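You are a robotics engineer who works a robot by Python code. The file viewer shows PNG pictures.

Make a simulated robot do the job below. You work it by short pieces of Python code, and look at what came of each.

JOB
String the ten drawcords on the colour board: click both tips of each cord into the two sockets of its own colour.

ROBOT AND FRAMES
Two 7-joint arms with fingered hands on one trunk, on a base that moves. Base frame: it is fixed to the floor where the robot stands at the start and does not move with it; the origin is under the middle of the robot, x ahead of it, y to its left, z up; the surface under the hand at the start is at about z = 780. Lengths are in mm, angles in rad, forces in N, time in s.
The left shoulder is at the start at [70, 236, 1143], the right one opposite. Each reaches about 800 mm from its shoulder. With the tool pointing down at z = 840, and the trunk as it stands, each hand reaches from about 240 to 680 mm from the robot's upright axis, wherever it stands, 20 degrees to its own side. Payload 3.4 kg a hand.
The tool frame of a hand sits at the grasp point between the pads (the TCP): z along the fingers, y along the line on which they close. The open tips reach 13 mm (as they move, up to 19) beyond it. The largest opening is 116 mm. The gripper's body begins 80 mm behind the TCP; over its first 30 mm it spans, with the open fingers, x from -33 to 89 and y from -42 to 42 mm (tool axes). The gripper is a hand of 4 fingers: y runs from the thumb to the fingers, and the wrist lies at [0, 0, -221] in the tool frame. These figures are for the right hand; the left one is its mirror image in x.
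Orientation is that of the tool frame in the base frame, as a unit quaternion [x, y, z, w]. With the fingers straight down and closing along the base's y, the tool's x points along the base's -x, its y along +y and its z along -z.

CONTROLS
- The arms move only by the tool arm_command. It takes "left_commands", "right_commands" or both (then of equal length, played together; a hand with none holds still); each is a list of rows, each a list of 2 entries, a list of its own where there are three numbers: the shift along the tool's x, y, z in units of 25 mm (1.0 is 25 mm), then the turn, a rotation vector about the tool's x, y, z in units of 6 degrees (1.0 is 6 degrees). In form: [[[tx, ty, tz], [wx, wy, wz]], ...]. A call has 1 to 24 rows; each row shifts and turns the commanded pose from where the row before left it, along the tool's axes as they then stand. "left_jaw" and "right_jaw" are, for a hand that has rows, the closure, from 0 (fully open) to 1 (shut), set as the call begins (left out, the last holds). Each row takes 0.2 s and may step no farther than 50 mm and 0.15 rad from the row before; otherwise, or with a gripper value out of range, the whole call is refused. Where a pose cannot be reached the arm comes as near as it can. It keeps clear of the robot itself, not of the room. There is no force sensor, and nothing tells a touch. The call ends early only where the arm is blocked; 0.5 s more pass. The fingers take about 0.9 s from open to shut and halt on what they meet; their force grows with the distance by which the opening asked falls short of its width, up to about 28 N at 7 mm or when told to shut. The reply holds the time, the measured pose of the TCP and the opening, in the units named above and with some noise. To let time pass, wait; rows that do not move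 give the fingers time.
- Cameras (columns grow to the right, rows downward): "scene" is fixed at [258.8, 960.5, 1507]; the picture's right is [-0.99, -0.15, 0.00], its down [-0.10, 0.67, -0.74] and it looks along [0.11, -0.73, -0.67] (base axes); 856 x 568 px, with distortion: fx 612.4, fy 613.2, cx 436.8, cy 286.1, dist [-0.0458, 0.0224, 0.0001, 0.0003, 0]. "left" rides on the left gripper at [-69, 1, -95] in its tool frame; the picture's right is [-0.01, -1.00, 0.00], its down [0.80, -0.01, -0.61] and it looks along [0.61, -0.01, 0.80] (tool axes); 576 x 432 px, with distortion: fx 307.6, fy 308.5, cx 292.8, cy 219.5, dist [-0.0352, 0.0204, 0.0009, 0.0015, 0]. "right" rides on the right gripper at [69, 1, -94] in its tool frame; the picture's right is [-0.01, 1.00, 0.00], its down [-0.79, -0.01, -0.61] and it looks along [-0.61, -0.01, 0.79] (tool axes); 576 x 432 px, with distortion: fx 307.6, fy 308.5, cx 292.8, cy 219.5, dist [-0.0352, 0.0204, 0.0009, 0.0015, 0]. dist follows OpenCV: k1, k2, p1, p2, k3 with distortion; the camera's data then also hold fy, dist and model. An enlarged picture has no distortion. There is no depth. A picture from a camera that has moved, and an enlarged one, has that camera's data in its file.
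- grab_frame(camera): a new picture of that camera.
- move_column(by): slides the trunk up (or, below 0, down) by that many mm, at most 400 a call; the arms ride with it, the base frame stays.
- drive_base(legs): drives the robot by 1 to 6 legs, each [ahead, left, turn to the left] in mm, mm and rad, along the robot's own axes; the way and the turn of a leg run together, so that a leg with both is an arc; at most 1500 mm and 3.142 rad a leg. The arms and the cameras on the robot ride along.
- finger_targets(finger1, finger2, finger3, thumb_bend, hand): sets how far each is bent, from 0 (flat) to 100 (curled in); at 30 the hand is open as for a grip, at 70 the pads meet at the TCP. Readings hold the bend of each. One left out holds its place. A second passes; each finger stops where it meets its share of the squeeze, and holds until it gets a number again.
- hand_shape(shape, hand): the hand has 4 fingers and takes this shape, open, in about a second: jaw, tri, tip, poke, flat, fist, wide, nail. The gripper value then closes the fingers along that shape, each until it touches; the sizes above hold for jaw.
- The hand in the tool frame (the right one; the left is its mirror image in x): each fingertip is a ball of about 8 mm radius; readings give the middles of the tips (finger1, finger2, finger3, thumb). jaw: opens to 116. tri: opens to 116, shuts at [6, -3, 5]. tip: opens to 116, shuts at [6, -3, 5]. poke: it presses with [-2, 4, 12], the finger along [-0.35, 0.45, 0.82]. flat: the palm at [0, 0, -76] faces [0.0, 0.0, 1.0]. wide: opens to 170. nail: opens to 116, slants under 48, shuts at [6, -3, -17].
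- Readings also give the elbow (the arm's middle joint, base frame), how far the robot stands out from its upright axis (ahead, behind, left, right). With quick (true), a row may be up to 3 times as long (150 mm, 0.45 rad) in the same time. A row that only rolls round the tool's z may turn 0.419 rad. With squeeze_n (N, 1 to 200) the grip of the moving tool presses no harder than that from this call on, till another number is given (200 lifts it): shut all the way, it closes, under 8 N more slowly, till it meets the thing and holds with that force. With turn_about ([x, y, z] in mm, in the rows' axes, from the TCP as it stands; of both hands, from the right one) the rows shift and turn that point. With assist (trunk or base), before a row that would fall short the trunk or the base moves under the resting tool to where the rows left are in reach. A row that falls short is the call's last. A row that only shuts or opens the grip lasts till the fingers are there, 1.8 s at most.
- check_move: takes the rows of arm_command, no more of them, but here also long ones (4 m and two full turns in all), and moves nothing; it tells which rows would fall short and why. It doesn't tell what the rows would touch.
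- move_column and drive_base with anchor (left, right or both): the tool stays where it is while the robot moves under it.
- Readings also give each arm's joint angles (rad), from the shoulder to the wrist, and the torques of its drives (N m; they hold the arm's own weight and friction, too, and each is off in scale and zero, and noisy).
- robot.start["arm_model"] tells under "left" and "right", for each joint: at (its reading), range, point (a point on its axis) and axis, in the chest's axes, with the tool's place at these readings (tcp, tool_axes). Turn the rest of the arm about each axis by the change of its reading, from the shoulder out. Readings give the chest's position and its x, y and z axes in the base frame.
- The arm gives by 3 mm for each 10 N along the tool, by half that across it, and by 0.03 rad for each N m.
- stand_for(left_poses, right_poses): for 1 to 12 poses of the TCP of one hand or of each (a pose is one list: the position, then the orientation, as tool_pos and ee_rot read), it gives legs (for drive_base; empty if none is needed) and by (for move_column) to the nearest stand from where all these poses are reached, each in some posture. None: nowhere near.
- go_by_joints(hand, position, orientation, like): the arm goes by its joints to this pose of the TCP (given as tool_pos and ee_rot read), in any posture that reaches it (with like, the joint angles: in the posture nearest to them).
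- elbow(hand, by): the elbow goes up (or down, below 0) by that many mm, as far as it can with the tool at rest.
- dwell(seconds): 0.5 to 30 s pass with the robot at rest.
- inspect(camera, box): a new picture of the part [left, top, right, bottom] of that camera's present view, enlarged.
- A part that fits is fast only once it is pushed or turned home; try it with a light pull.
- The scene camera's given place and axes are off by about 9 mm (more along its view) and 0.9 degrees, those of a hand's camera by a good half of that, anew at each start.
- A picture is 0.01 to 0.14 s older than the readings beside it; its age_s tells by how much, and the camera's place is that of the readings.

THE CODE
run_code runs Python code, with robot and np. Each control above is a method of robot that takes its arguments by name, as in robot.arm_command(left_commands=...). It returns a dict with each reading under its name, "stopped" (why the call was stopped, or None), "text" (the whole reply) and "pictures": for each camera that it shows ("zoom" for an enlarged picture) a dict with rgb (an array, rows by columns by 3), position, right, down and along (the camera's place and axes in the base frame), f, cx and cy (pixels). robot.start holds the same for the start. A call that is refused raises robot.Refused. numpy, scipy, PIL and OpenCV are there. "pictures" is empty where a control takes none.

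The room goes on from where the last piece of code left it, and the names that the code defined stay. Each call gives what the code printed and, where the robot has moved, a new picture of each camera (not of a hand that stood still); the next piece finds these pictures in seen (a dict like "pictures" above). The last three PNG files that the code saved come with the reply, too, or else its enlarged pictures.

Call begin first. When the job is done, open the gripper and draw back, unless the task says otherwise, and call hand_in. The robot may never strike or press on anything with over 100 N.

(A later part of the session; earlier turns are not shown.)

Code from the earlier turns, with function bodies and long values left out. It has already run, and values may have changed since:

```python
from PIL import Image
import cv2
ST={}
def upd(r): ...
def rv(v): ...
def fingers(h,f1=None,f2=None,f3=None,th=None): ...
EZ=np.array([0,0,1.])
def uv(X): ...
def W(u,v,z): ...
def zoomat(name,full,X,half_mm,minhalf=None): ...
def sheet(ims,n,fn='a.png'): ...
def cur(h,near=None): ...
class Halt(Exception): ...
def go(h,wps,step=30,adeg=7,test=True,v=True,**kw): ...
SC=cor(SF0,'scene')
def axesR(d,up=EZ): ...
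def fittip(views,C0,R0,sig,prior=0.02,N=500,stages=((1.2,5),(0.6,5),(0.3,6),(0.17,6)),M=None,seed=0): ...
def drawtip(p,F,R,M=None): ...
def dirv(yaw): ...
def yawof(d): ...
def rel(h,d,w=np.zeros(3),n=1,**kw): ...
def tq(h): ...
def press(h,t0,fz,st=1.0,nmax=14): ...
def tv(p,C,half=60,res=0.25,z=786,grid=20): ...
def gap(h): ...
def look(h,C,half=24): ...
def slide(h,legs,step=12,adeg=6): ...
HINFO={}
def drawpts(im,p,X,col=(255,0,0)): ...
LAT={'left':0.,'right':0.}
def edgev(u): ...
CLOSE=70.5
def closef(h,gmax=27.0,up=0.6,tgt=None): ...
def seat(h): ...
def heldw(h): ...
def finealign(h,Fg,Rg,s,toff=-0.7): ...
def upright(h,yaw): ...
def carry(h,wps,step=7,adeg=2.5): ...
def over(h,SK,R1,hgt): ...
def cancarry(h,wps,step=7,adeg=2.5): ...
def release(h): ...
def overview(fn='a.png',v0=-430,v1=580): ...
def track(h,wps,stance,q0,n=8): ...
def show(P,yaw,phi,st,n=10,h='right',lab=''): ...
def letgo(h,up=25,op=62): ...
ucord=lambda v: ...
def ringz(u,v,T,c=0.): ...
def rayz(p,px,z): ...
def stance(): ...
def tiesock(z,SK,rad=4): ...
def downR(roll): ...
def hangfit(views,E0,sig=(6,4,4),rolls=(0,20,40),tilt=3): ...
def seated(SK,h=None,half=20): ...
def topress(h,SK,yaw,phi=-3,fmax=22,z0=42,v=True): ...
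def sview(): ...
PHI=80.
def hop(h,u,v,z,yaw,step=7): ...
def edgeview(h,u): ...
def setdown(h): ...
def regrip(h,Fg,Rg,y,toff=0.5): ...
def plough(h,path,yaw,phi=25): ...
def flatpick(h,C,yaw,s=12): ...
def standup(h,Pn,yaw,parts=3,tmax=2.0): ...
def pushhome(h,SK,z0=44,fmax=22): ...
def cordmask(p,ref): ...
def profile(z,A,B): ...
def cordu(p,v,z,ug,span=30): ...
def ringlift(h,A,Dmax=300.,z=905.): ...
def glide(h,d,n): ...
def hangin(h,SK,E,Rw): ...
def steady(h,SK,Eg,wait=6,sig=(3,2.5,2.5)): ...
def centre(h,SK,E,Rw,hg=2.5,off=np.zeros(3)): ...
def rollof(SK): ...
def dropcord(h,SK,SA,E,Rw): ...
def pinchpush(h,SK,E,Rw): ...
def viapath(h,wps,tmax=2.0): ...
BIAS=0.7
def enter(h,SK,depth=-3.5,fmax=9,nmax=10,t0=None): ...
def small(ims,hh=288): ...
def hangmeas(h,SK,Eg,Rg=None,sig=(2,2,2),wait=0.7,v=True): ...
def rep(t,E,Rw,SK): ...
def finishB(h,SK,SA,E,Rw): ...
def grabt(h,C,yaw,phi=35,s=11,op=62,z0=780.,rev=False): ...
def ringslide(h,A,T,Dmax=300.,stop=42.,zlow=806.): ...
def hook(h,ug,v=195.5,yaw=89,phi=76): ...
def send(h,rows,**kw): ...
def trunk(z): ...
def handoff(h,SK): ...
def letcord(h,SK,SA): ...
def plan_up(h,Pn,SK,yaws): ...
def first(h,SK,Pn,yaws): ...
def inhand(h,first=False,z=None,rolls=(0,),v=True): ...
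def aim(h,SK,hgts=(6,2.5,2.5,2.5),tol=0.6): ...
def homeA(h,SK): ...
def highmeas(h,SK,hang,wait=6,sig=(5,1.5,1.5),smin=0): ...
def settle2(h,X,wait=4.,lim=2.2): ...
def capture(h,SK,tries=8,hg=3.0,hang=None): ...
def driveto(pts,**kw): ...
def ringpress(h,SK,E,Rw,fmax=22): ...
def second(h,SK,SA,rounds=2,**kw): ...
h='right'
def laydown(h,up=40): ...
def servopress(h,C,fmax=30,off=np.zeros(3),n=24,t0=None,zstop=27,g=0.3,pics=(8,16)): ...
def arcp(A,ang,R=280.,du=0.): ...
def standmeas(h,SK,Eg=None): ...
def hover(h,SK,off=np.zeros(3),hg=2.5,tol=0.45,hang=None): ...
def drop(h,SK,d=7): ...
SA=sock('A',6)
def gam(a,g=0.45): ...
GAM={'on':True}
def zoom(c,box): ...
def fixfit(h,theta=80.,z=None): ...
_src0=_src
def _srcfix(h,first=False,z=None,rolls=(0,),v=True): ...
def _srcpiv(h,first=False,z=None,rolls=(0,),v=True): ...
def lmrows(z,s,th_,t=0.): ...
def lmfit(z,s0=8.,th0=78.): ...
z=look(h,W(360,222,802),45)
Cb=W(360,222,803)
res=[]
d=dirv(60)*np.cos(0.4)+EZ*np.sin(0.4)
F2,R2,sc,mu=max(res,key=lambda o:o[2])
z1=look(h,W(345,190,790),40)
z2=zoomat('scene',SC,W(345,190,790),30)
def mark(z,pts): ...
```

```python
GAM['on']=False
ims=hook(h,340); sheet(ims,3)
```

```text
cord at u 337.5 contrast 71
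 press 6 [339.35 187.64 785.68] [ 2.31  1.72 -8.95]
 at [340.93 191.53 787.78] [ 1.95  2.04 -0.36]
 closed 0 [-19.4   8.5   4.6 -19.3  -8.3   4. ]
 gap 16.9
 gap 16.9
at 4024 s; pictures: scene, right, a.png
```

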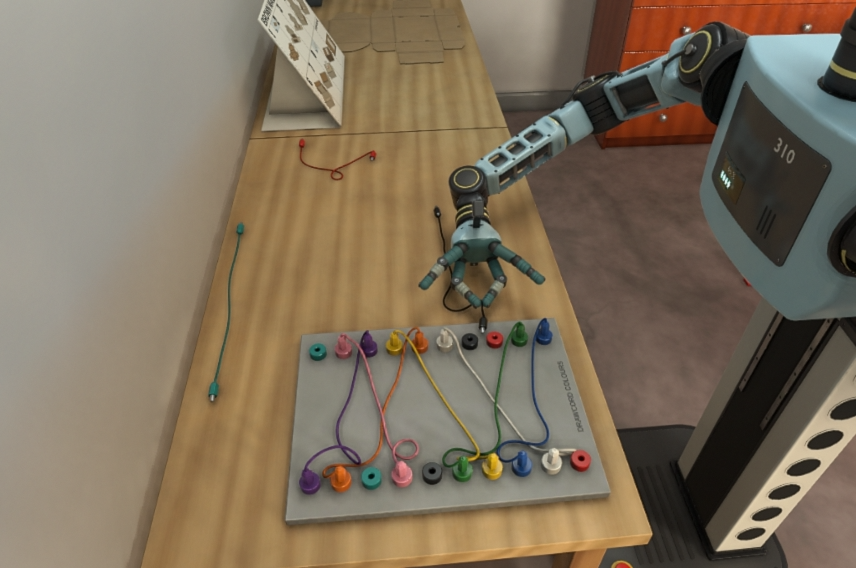

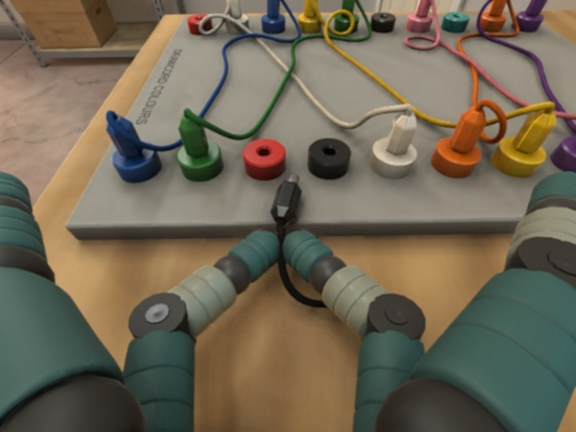

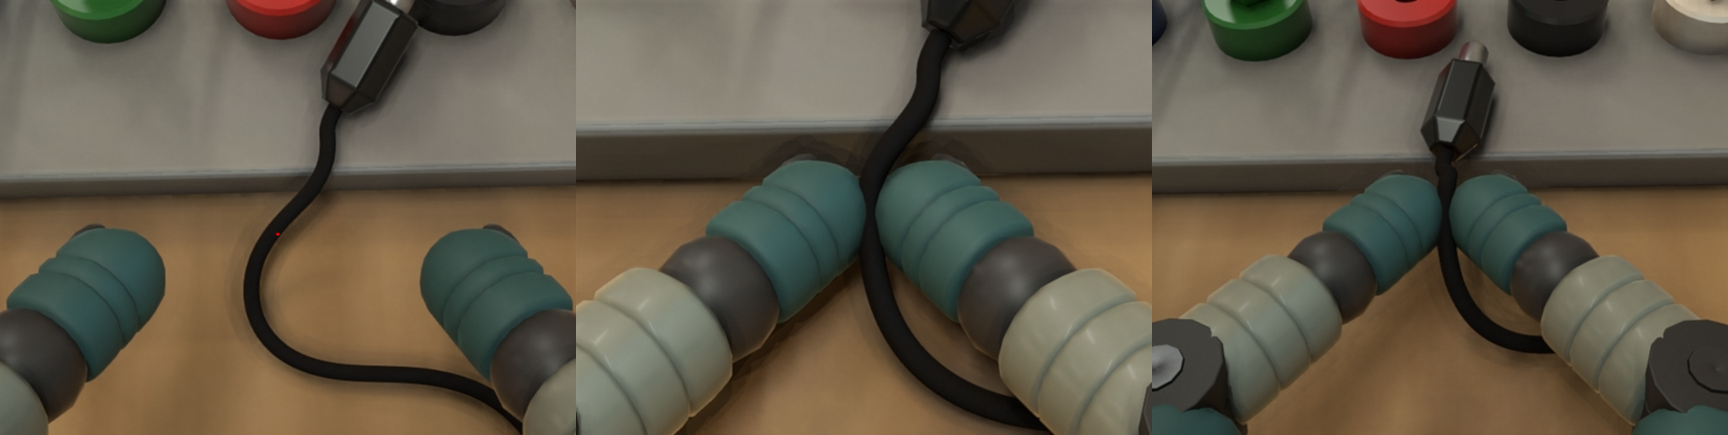

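```python
P=cur(h)[0]; print(uv(P))
go(h,[(W(352,190,835),90,55),(W(355,192,860),95,30),(W(360,192,885),105,5)],step=7,adeg=4)
upd(robot.dwell(seconds=2)); print(gap(h))
GAM['on']=True
z1=look(h,cur(h)[0]-35*EZ,45); z2=zoomat('scene',SC,cur(h)[0]-35*EZ,50)
sheet([z1['rgb'],z2['rgb']],2)
```

```text
[350.12 176.1  811.28]
right pinch [358.93 191.62 884.56] err [-1.07 -0.38 -0.44] yaw 105.0 phi 5.0 q [ 1.24  0.61 -1.32  1.87  1.38 -1.63  0.95] elb [ 226.  -85. 1076.]
16.9
at 4031 s; pictures: scene, right, a.png
```

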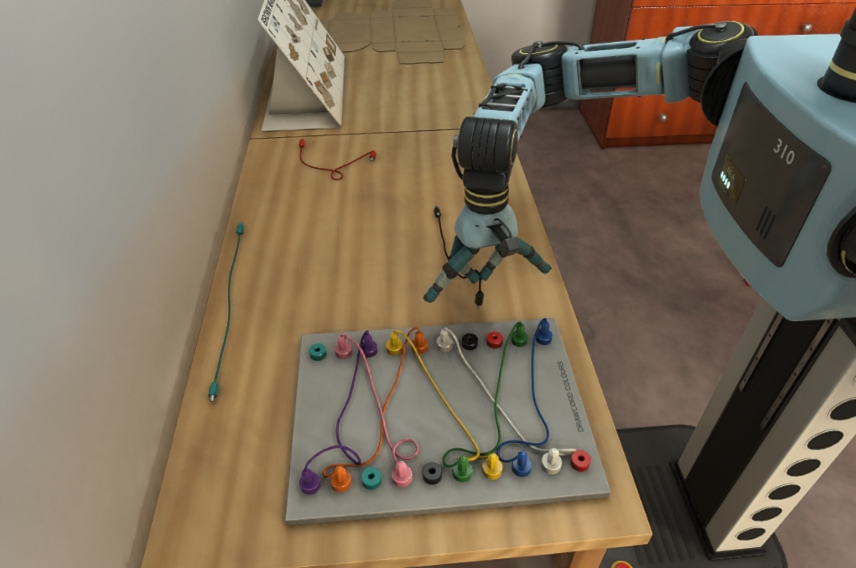

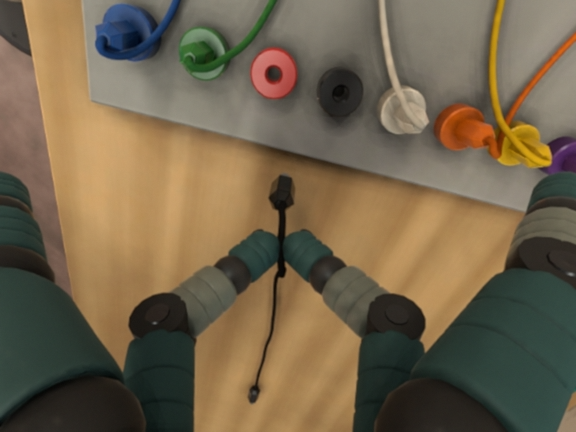

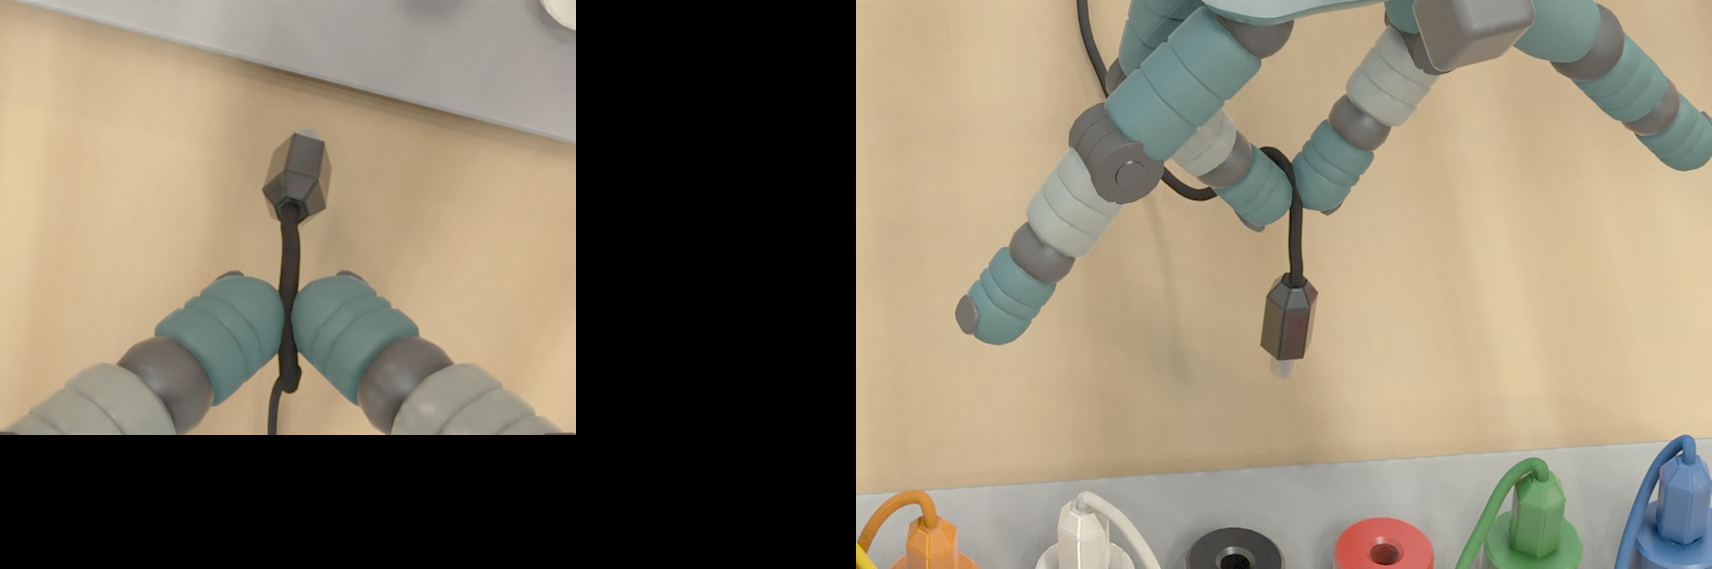

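```python
go(h,[(SA+W(0,-8,92)-W(0,0,0),108,0)],step=6)
upd(robot.dwell(seconds=4))
def hm2(h,SK,Eg,sig=(5,4,4),tilt=5):
    M=(Eg+SK)/2+12*EZ; hf=max(26,(Eg[2]-SK[2])/2+26)
    z=look(h,M,hf*0.9); Ph=cur(h)[0]; a1,o1,s1=tiesock(z,SK); a2,o2,s2=tiesock(zoomat('scene',SC,M,hf),SK,1.0)
    F,Rw,sc,mu=hangfit([a1,a2],Eg,sig,tilt=tilt); E=F+10*Rw[:,0]
    print(' pin',uv(E-SK).round(1),'axis',uv(Rw[:,0]),'hang',uv(E-Ph).round(1),'sc %.2f'%sc,o1,o2)
    return E,Rw,np.hstack([cv2.resize(drawtip(a1,F,Rw),(576,432)),cv2.resize(drawtip(a2,F,Rw),(651,432))])
E,Rw,im=hm2(h,SA,cur(h)[0]+6*dirv(108)-68*EZ); Image.fromarray(im).save('a.png')
```

```text
right pinch [376.87 238.53 896.98] err [-0.04 -1.22 -1.01] yaw 107.8 phi 0.4 q [ 1.33  0.38 -1.37  1.69  1.36 -1.7   0.95] elb [ 251.  -22. 1089.]
 pin [-0.5 -3.  29.2] axis [ 0.04  0.01 -1.  ] hang [ -0.5   6.4 -61.7] sc 5.44 [ 0.66 -1.45] [0.1  0.06]
at 4039 s; pictures: scene, right, a.png
```

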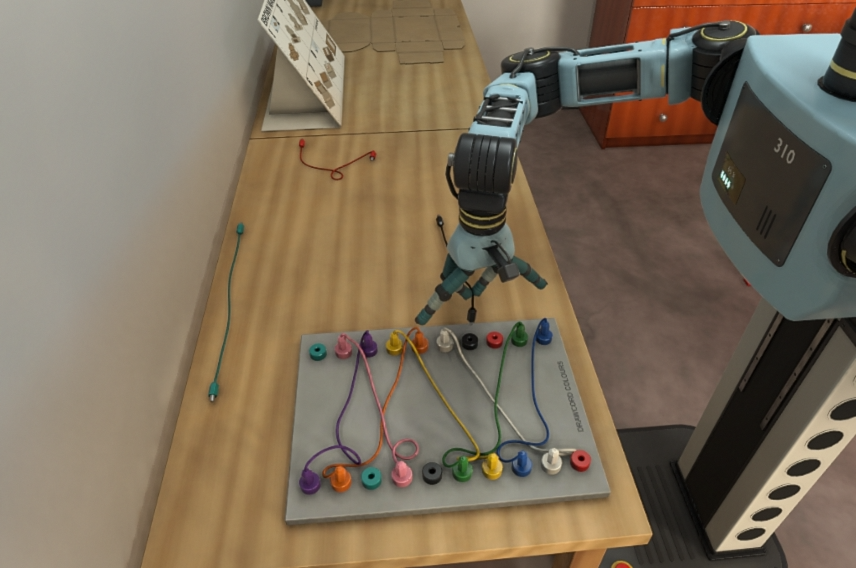

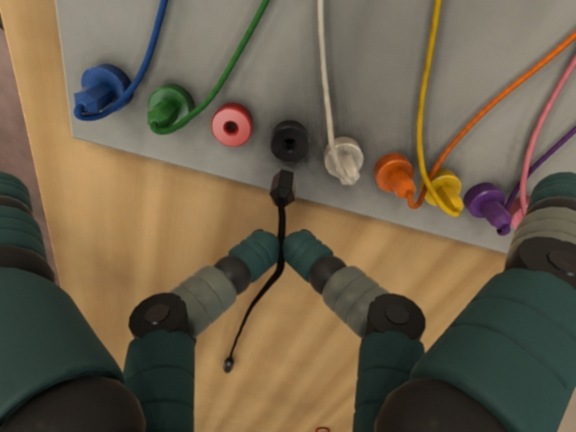

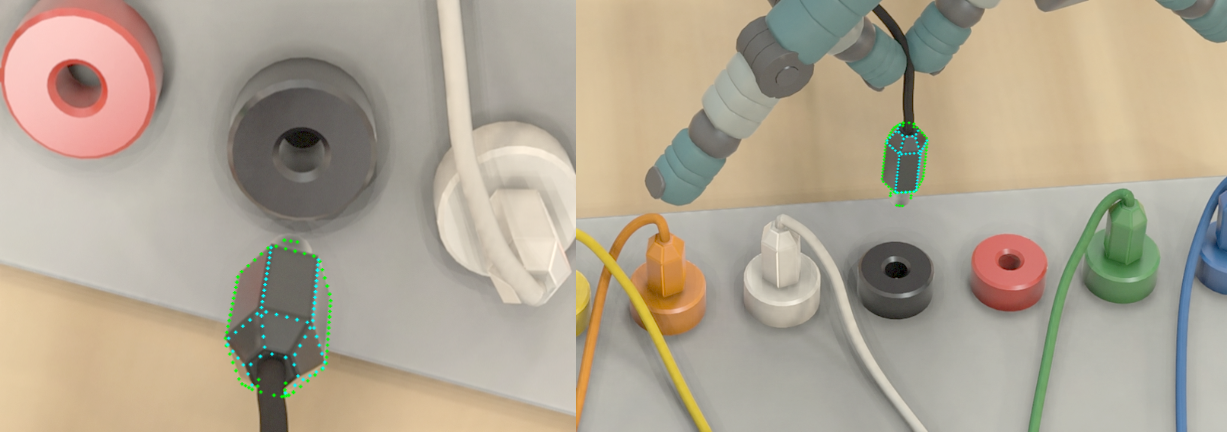

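```python
hang=E-cur(h)[0]
E,Rw,im0=hover(h,SA,hang=hang,tol=0.55)
print(uv(Rw[:,0]),gap(h)); Image.fromarray(im0).save('a.png')
```

```text
hover [-0.3  0.1  2.1]
[ 0.04  0.02 -1.  ] 16.9
at 4048 s; pictures: scene, right, a.png
```

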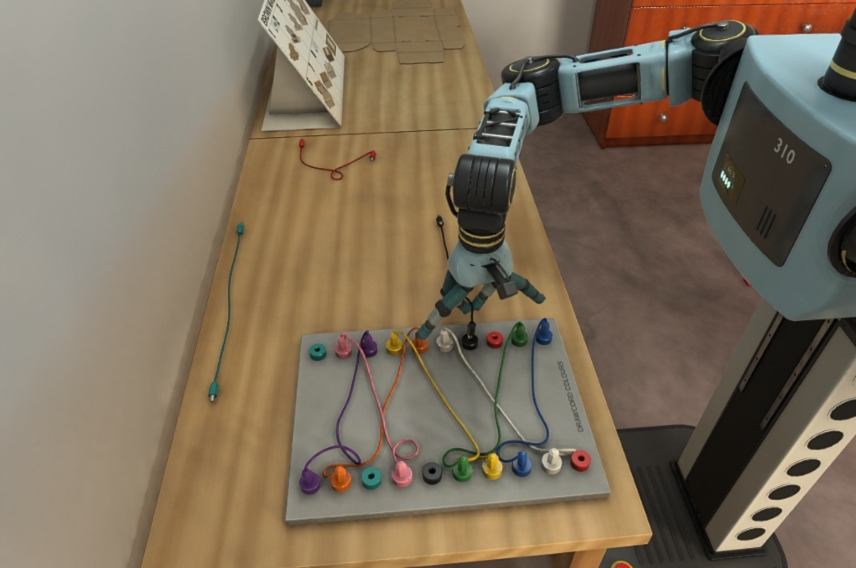

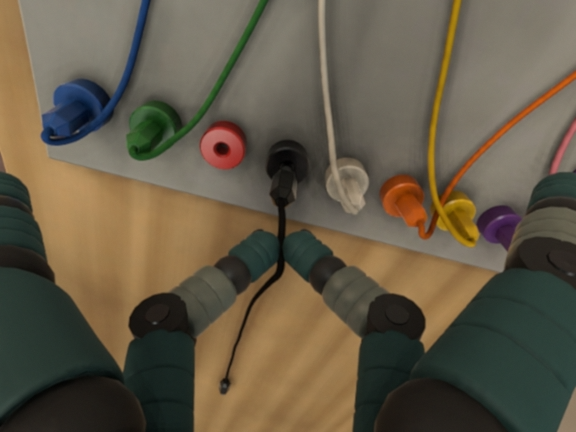

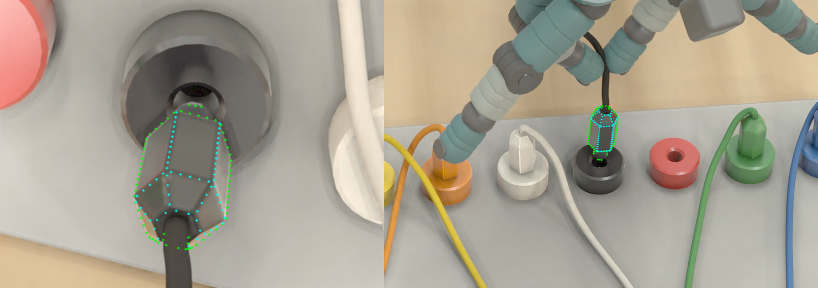

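```python
ims=[]
for d in (2.5,1.5):
    upd(robot.move_column(by=-d)); upd(robot.dwell(seconds=0.5)); E,Rw,sc,im=standmeas(h,SA); ims.append(im)
    z2=zoomat('scene',SC,SA+25*EZ,30)['rgb']; ims.append(cv2.resize(z2[84:484,228:628],(288,288)))
    if Rw[2,0]>-0.985: break
sheet(ims,4)
```

```text
pin [-4.9 -5.9  0.1] axis [ 0.01 -0.03] sc 5.48
  pin [-4.9 -5.5  0.5] axis [ 0.12 -0.19] sc 4.84
at 4051 s; pictures: scene, right, left, a.png
```

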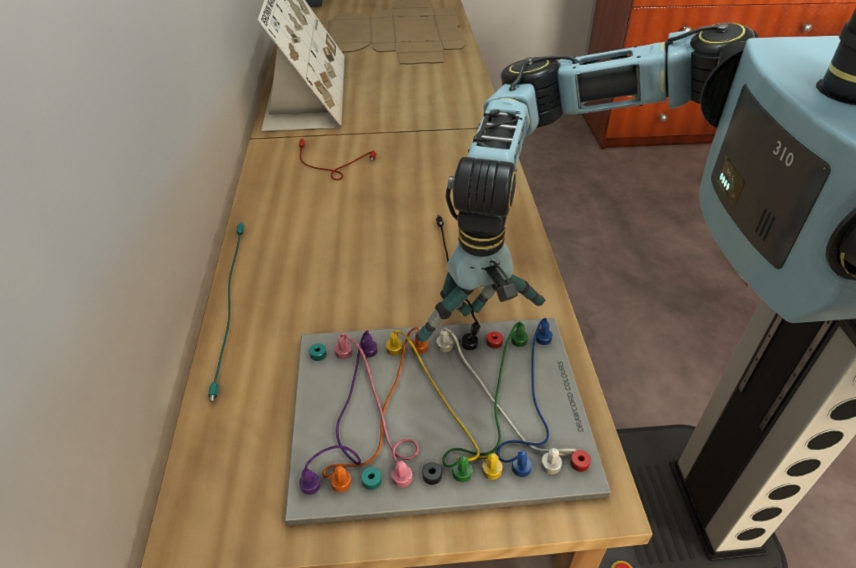

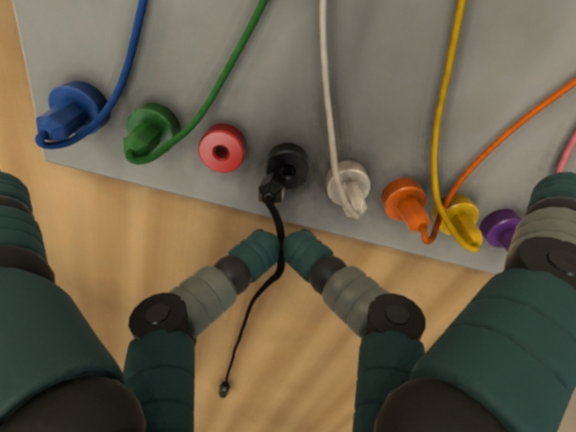

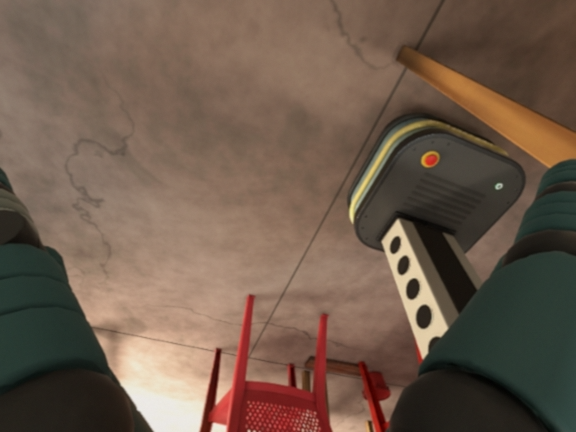

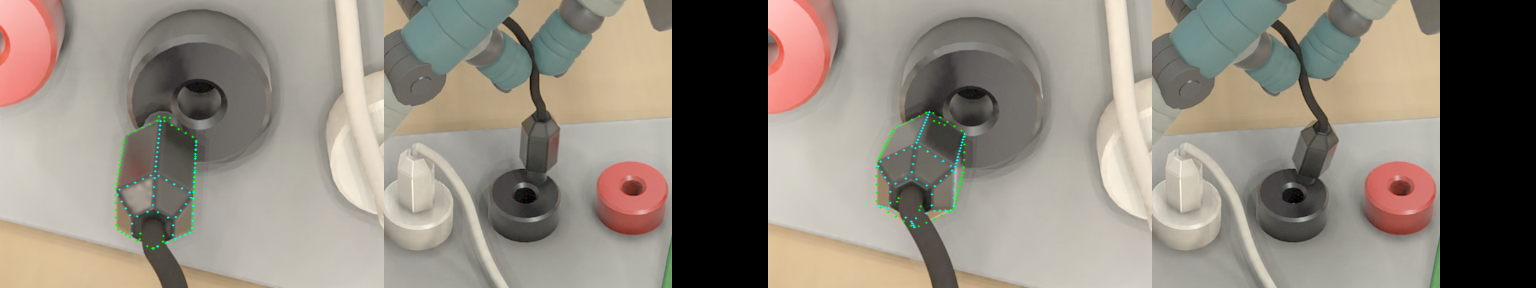

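```python
LOG=[]
def tries(h,SK,hang,plan_,tol=0.7,past=4.):
    for n,off in plan_:
        glide(h,SK+14*EZ-hang-cur(h)[0],8)
        off=W(off[0],off[1],0)-W(0,0,0)
        E,Rw,im0=hover(h,SK,off=off,hang=hang,tol=tol); hang=0.5*hang+0.5*(E-cur(h)[0]); e0=uv(E-SK); a0=uv(Rw[:,0])
        d=-(E[2]-SK[2]+past)*EZ
        glide(h,d,n) if n>2 else rel(h,d,n=n)
        upd(robot.dwell(seconds=0.5)); E,Rw,sc,im=standmeas(h,SK); e=uv(E-SK)
        ok=np.linalg.norm(e[:2])<1.5 and sc>3.3
        LOG.append((n,*e0[:2],*a0[:2],*e[:2],*uv(Rw[:,0])[:2],ok)); print(' try n',n,'IN' if ok else 'out','gap %.1f'%gap(h))
        sheet([im0,im],2)
        if ok: return E,Rw,hang
    raise Halt('not captured')
E,Rw,hang=tries(h,SA,hang,[(2,(0,0)),(8,(1,0.5)),(1,(0,0)),(4,(-0.8,-0.5))])
```

```text
hover [-0.1 -1.1  1.4]
  hover [ 0.8 -0.1  2.6]
  hover [-0.3 -0.2  2.8]
  pin [2.1 5.1 0.5] axis [0.18 0.33] sc 5.76
 try n 2 out gap 16.9
  hover [-0.7 -0.6  1.7]
  hover [0.9 0.  2. ]
  pin [-11.3   4.8   1. ] axis [-0.35  0.27] sc 5.78
 try n 8 out gap 16.9
  hover [-0.8 -1.5  2.2]
  hover [-0.8 -0.4  2.7]
  hover [0.2 0.5 2. ]
  pin [-0.1  0.2 -0.1] axis [0.14 0.18] sc 5.81
 try n 1 IN gap 16.9
at 4119 s; pictures: scene, a.png
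```

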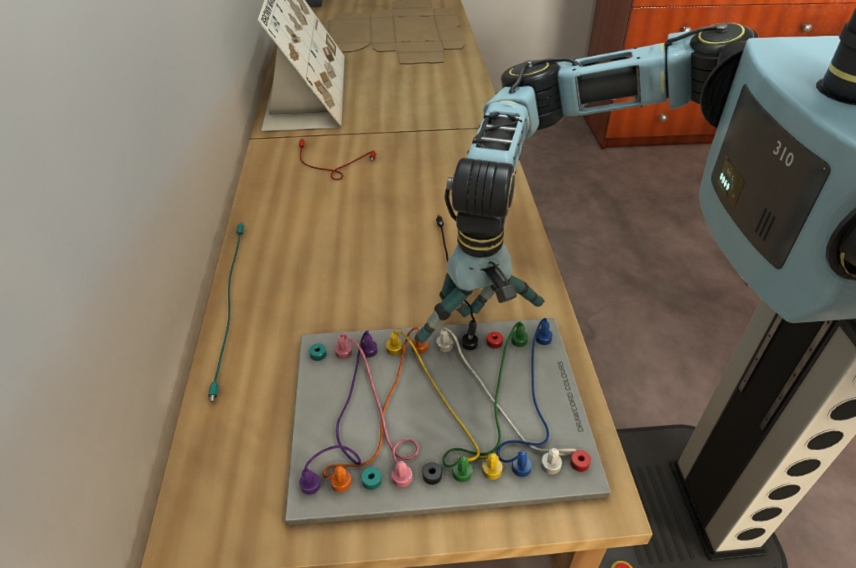

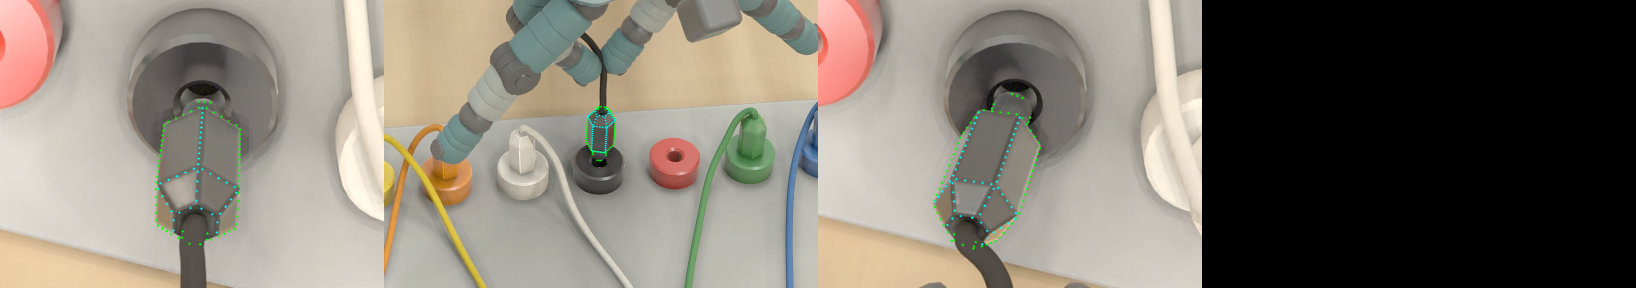

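```python
def scn(SK,half=30,dz=25): 
    z2=zoomat('scene',SC,SK+dz*EZ,half)['rgb']; return cv2.resize(z2[84:484,228:628],(288,288))
ims=[]
for k in range(4):
    upd(robot.move_column(by=1.3)); upd(robot.dwell(seconds=0.5)); E,Rw,sc,im=standmeas(h,SA)
    if Rw[2,0]<-0.9975: break
ims+=[im,scn(SA)]; print(uv(cur(h)[0]-SA))
rel(h,-9*EZ,n=1); upd(robot.dwell(seconds=0.5)); E,Rw,sc,im=standmeas(h,SA); ims+=[im,scn(SA)]; print(uv(cur(h)[0]-SA))
sheet(ims,4)
```

```text
pin [-0.1  0.6 -0.1] axis [0.12 0.17] sc 5.91
  pin [-0.1  0.6 -0.3] axis [0.02 0.07] sc 5.72
  pin [0.2 0.6 0.8] axis [ 0.   -0.01] sc 5.51
[ 1.16 -6.53 62.99]
  pin [0.3 3.6 0.7] axis [-0.13  0.12] sc 3.51
[ 1.78 -4.52 52.69]
at 4125 s; pictures: scene, right, left, a.png
```

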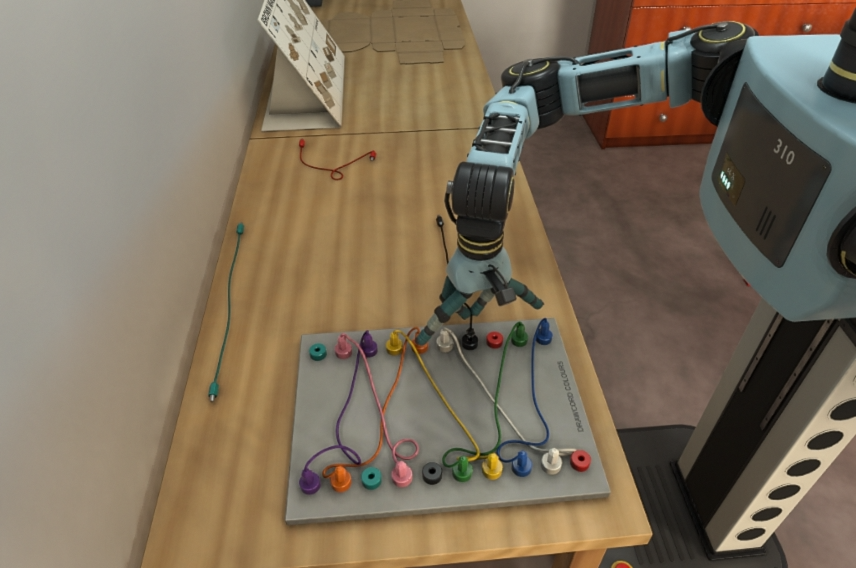

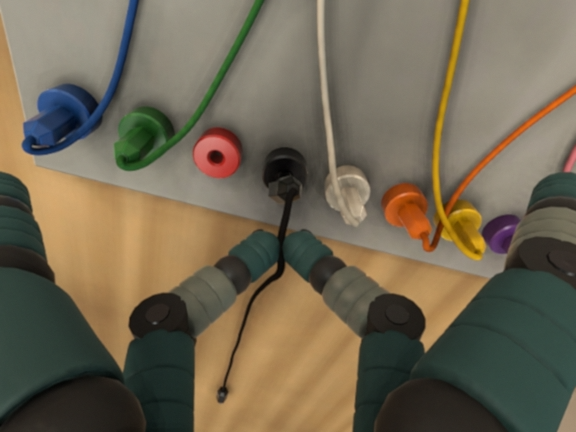

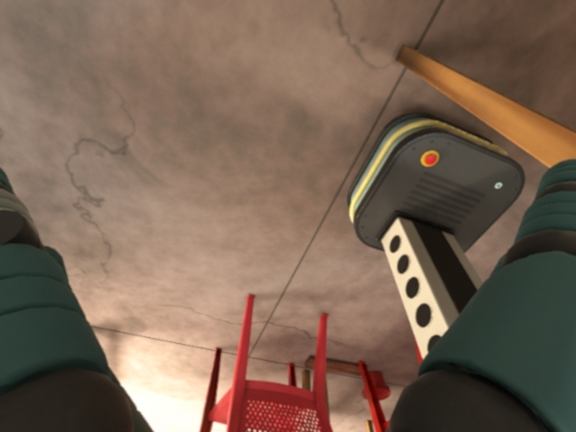

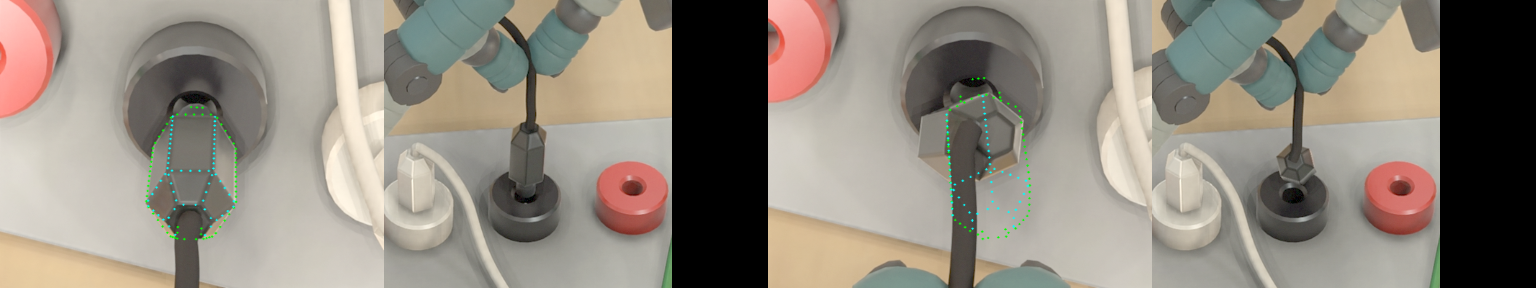

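```python
GAM['on']=False
rel(h,38*EZ,n=5)
go(h,[(W(400,185,890),100,5),(W(540,182,865),75,15),(W(556,178,846),62,20)],step=9)
upd(robot.dwell(seconds=1.5))
go(h,[(W(551,170,832),60,25),(W(543,156,815),60,30),(W(534,141,799),60,35)],step=4)
i1=look(h,cur(h)[0]+20*dirv(60),50)['rgb']
fingers(h,f2=60,f3=60); rel(h,40*EZ,n=3)
Image.fromarray(i1).save('a.png')
```

```text
right pinch [556.28 178.93 845.93] err [ 0.28  0.93 -0.07] yaw 62.1 phi 19.8 q [ 1.24  0.32 -1.19  0.93  1.33 -1.29  1.01] elb [ 252.  -11. 1071.]
right pinch [534.68 139.91 798.88] err [ 0.68 -1.09 -0.12] yaw 59.9 phi 34.7 q [ 0.99  0.61 -1.1   1.23  1.45 -1.    0.93] elb [ 202.  -84. 1027.]
at 4140 s; pictures: scene, right, a.png
```

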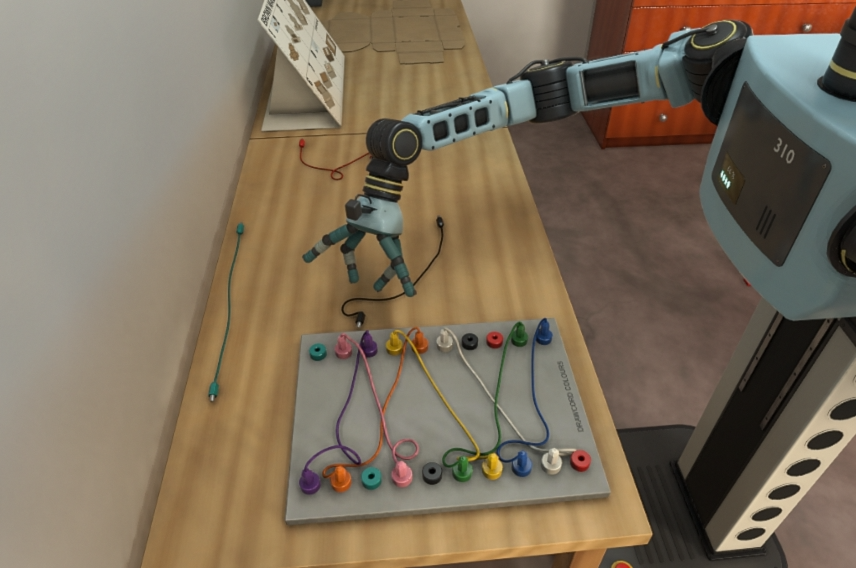

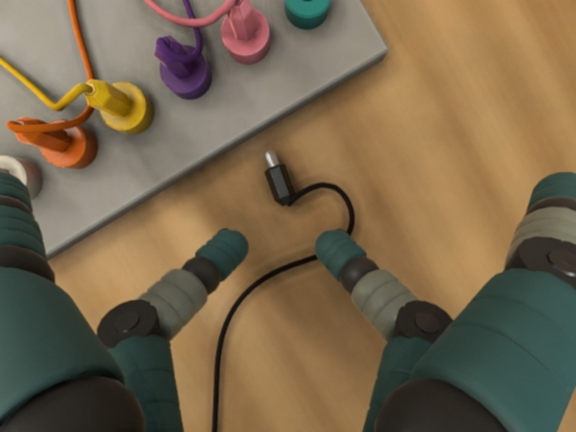

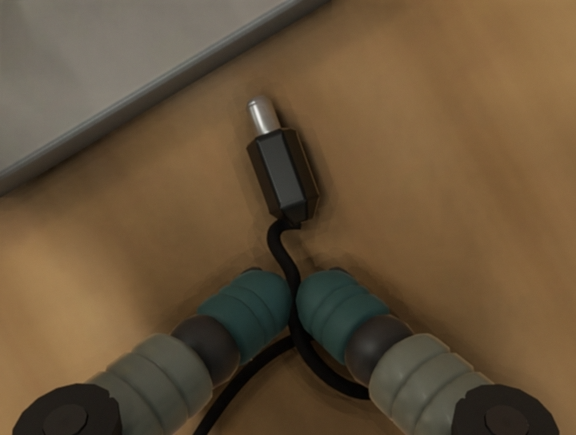

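```python
driveto([(-25,250)])
K2=rayz(SC,(440,222),786); print(uv(K2))
go(h,[(W(450,50,890),85,20),(K2+W(0,-5,55)-W(0,0,0),95,20)])
GAM['on']=True
y,im=grabt(h,K2,-85,phi=18,s=11,rev=True)
print(gap(h))
slide(h,[(430,-160,90),(470,-212,84)])
letgo(h,up=55); GAM['on']=False
```

```text
base -27 252 -0 pinch [581.08 105.04 900.82] q [ 1.15  0.68 -1.07  1.37  1.49 -1.17  1.07]
[393.61 -77.04 786.  ]
right pinch [395.99 -82.42 840.61] err [ 2.38 -0.38 -0.39] yaw 95.0 phi 20.2 q [ 0.9   1.36 -1.09  1.83  1.74 -1.32  0.3 ] elb [ 121. -246. 1100.]
 tip front [395.41 -88.44 785.63] yaw -86.6 pitch -2.2 roll 4.3 score 5.33
 tip front [394.41 -88.56 784.23] yaw -86.8 pitch -4.0 roll 3.7 score 5.81
 press 6 [395.   -77.49 790.12] [ 0.87  0.87 -6.65]
 closed 0 [-18.5  10.6   6.4 -19.3 -13.2   6.5]
23.799999999999997
 slid [ 431.17 -159.46  792.28] gap 24.2
 slid [ 468.66 -211.63  790.84] gap 25.4
at 4160 s; pictures: scene, right, left, 5713_zoom.png, 5717_zoom.png
```

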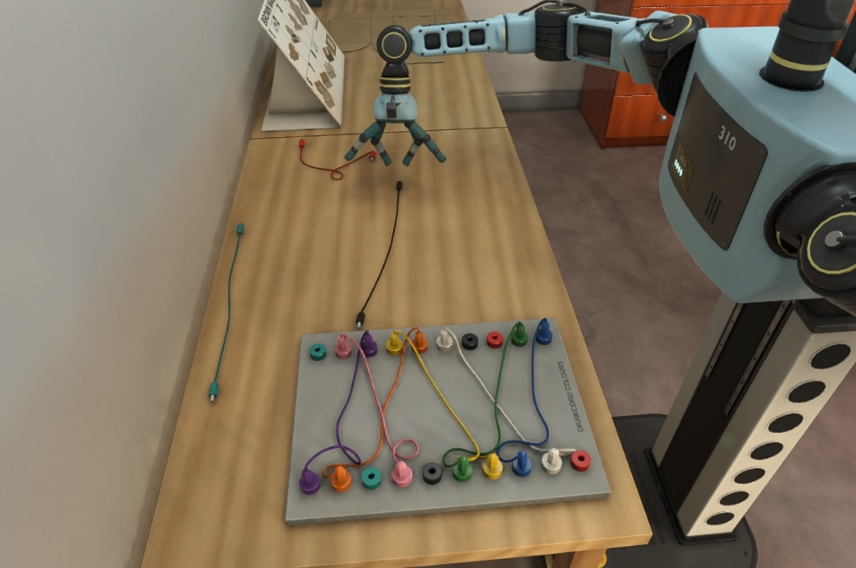

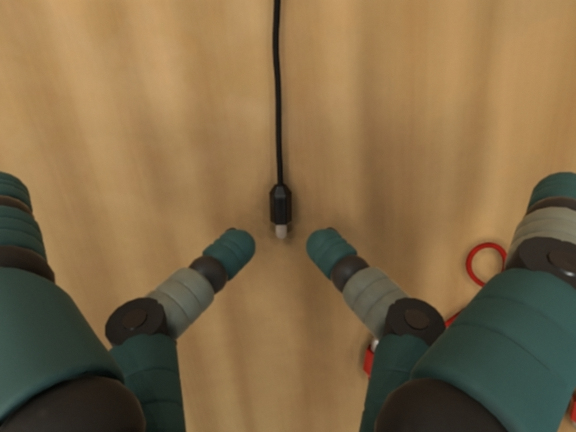

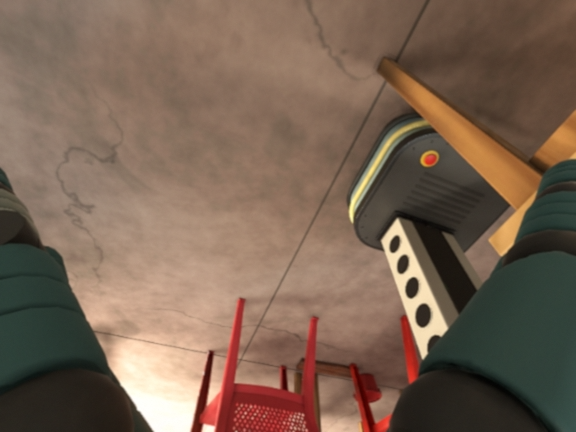

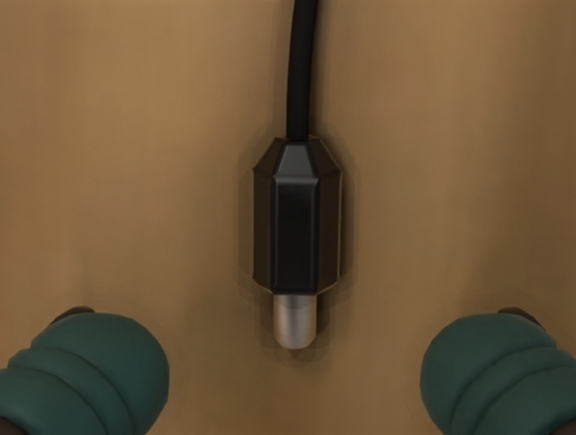

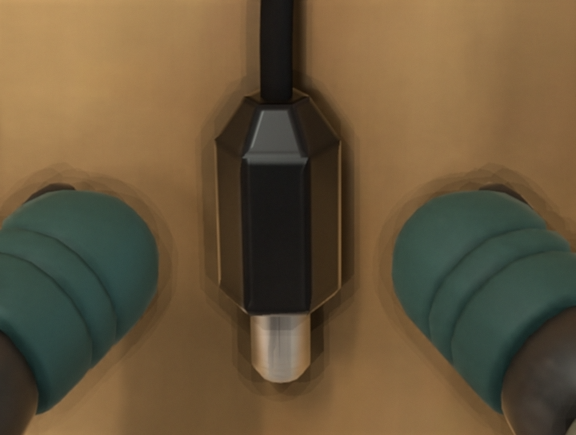

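```python
GAM['on']=True; fingers(h,f2=60,f3=60)
go(h,[(W(520,60,870),78,45),(W(543,158,835),73,70)])
im=flatpick(h,W(547,174,786),73,s=10)
F,Rw=heldw(h); z=look(h,F-5*Rw[:,0],24); s_,th_,im2=lmfit(z,-HINFO['s'],80); print(s_,th_,gap(h),ST['right_bend'])
sheet([im,im2],2)
```

```text
right pinch [543.66 159.08 836.4 ] err [0.66 1.08 1.4 ] yaw 73.1 phi 70.3 q [ 0.67  0.68 -0.85  1.32  2.14 -0.86  0.15] elb [ 198. -142.  981.]
 tip front [550.57 181.25 786.69] yaw 80.1 pitch -2.5 roll 1.6 score 5.42
 tip front [549.69 177.93 787.8 ] yaw 80.6 pitch -3.1 roll -0.5 score 4.78
 press 6 [548.67 167.81 785.81] [ 0.41  0.38 -7.4 ]
 fine [-0.19 -1.5 ] closed [-18.2  15.1   7.1 -19.2 -12.1   5.6] [-0.61 -0.13 -3.24]
 press 4 [548.39 166.15 785.71] [  0.7    2.09 -13.31]
 held: s -13.3 t 1.0 theta 80.7 roll 3.0 gap 27.3
13.067671816807914 79.5 27.299999999999997 [0.0, 65.0, 67.0, 2.0]
at 4176 s; pictures: scene, right, a.png
```

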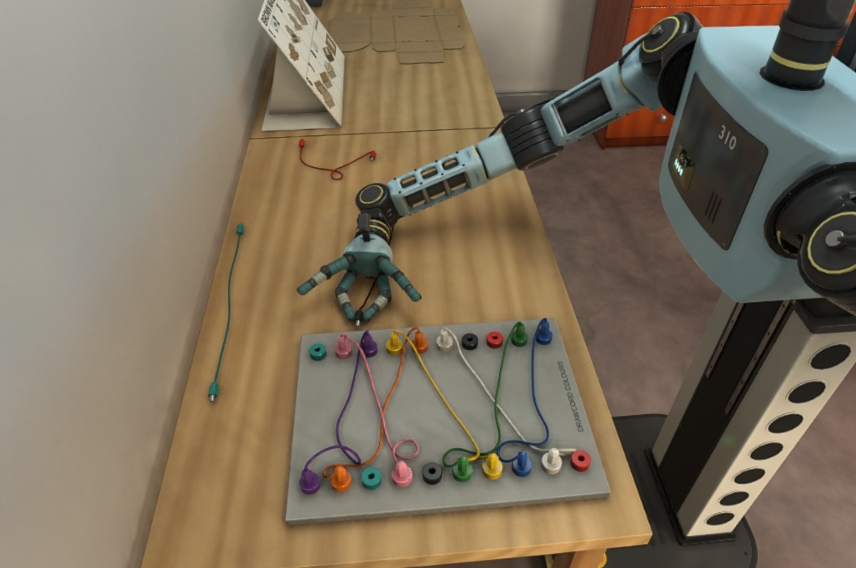

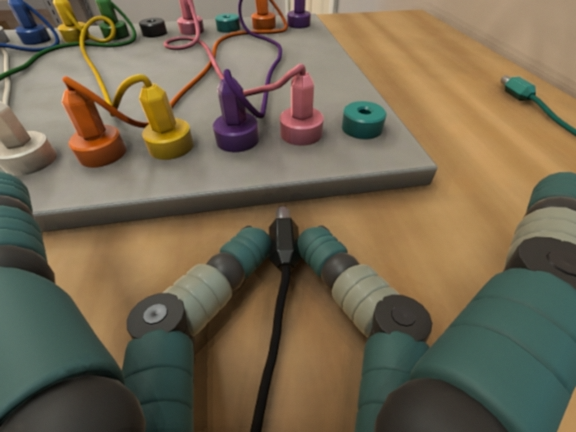

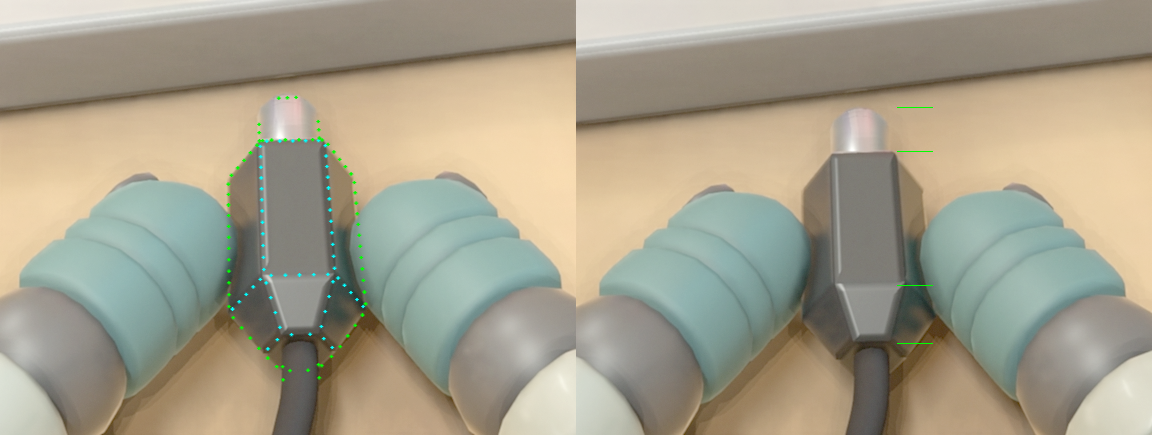

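```python
rel(h,-6*EZ,n=3); t0=tq(h); f=press(h,t0,5,1.0); rel(h,(-f[2]/3.3)*EZ)
closef(h,gmax=26.8,up=0); seat(h); rel(h,7*EZ,n=3)
F,Rw,im=inhand(h); z=look(h,F-5*Rw[:,0],24); s_,th_,im2=lmfit(z,-HINFO['s'],80); print(s_,th_,gap(h),ST['right_bend'])
sheet([im,im2],2)
```

```text
press 2 [549.21 165.42 786.81] [-0.15 -0.3  -5.71]
 closed 0 [-19.3  15.2   7.  -18.7 -10.7   4.8]
 press 3 [549.45 165.38 786.62] [ 0.89  2.14 -8.38]
 held: s -14.4 t 1.4 theta 79.9 roll 5.2 gap 24.2
14.169035256110165 80.0 24.2 [0.0, 64.0, 69.0, 2.0]
at 4184 s; pictures: scene, a.png
```

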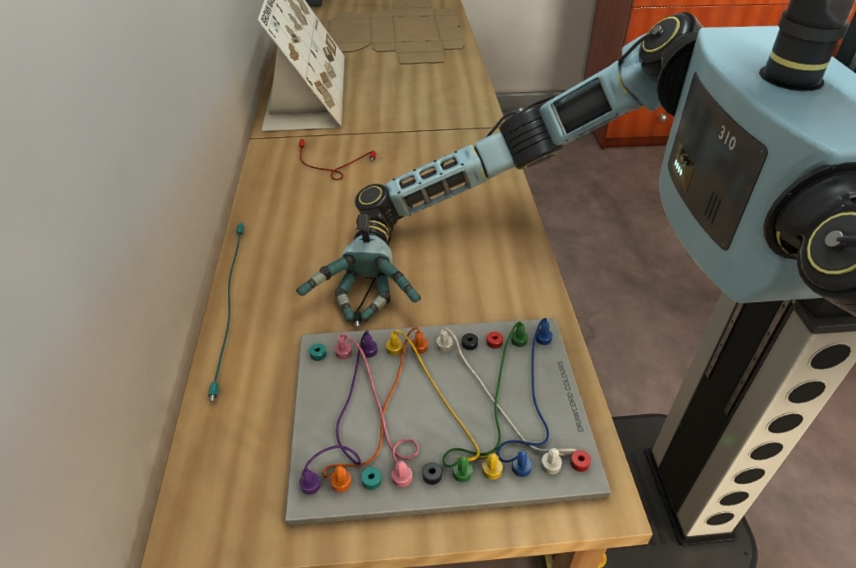

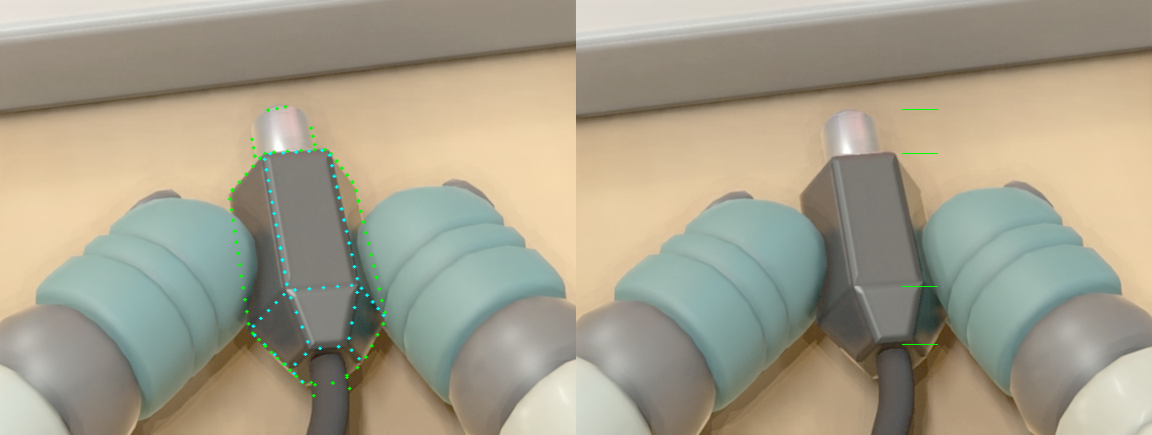

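```python
F,Rw=heldw(h); Q=F-10*Rw[:,0]; yq=yawof(Rw[:,0])
laydown(h,up=30); fingers(h,f2=60,f3=60)
im=flatpick(h,Q,yq,s=9)
F,Rw=heldw(h); z=look(h,F-5*Rw[:,0],24); s_,th_,im2=lmfit(z,-HINFO['s'],80); print(s_,th_,gap(h),ST['right_bend'])
sheet([im,im2],2)
```

```text
press 5 [547.99 167.08 788.01] [ 1.19  1.69 -5.44]
 tip front [550.96 176.08 788.5 ] yaw 88.4 pitch -3.0 roll -0.4 score 4.81
 tip front [551.05 174.71 790.08] yaw 89.7 pitch -4.5 roll -1.1 score 4.60
Traceback (most recent call last):
  File "code126", line 2, in flatpick
    y,im,t0=pinch(h,C,yaw,80,s=s)
            ~~~~~^^^^^^^^^^^^^^^^
  File "code69", line 15, in pinch
    rel(h,d,w=w,n=2); YAW[h]=y2; t0=tq(h)
    ~~~^^^^^^^^^^^^^
  File "code22", line 9, in rel
    return send(h,rows_from(p0,R0,ps),**kw)
  File "code163", line 6, in send
    if 'out of reach' in r['text']: raise Halt(' '.join(l for l in r['text'].split('\n') if 'reach' in l))
                                    ^^^^^^^^^^^^^^^^^^^^^^^^^^^^^^^^^^^^^^^^^^^^^^^^^^^^^^^^^^^^^^^^^^^^^^
Halt: right hand out of reach, approached as far as the arm can: row 1 (row 1: the arm is stretched; short by 6.0 mm and 0.017 rad)
at 4193 s; pictures: scene, right, 5787_zoom.png, 5791_zoom.png
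```

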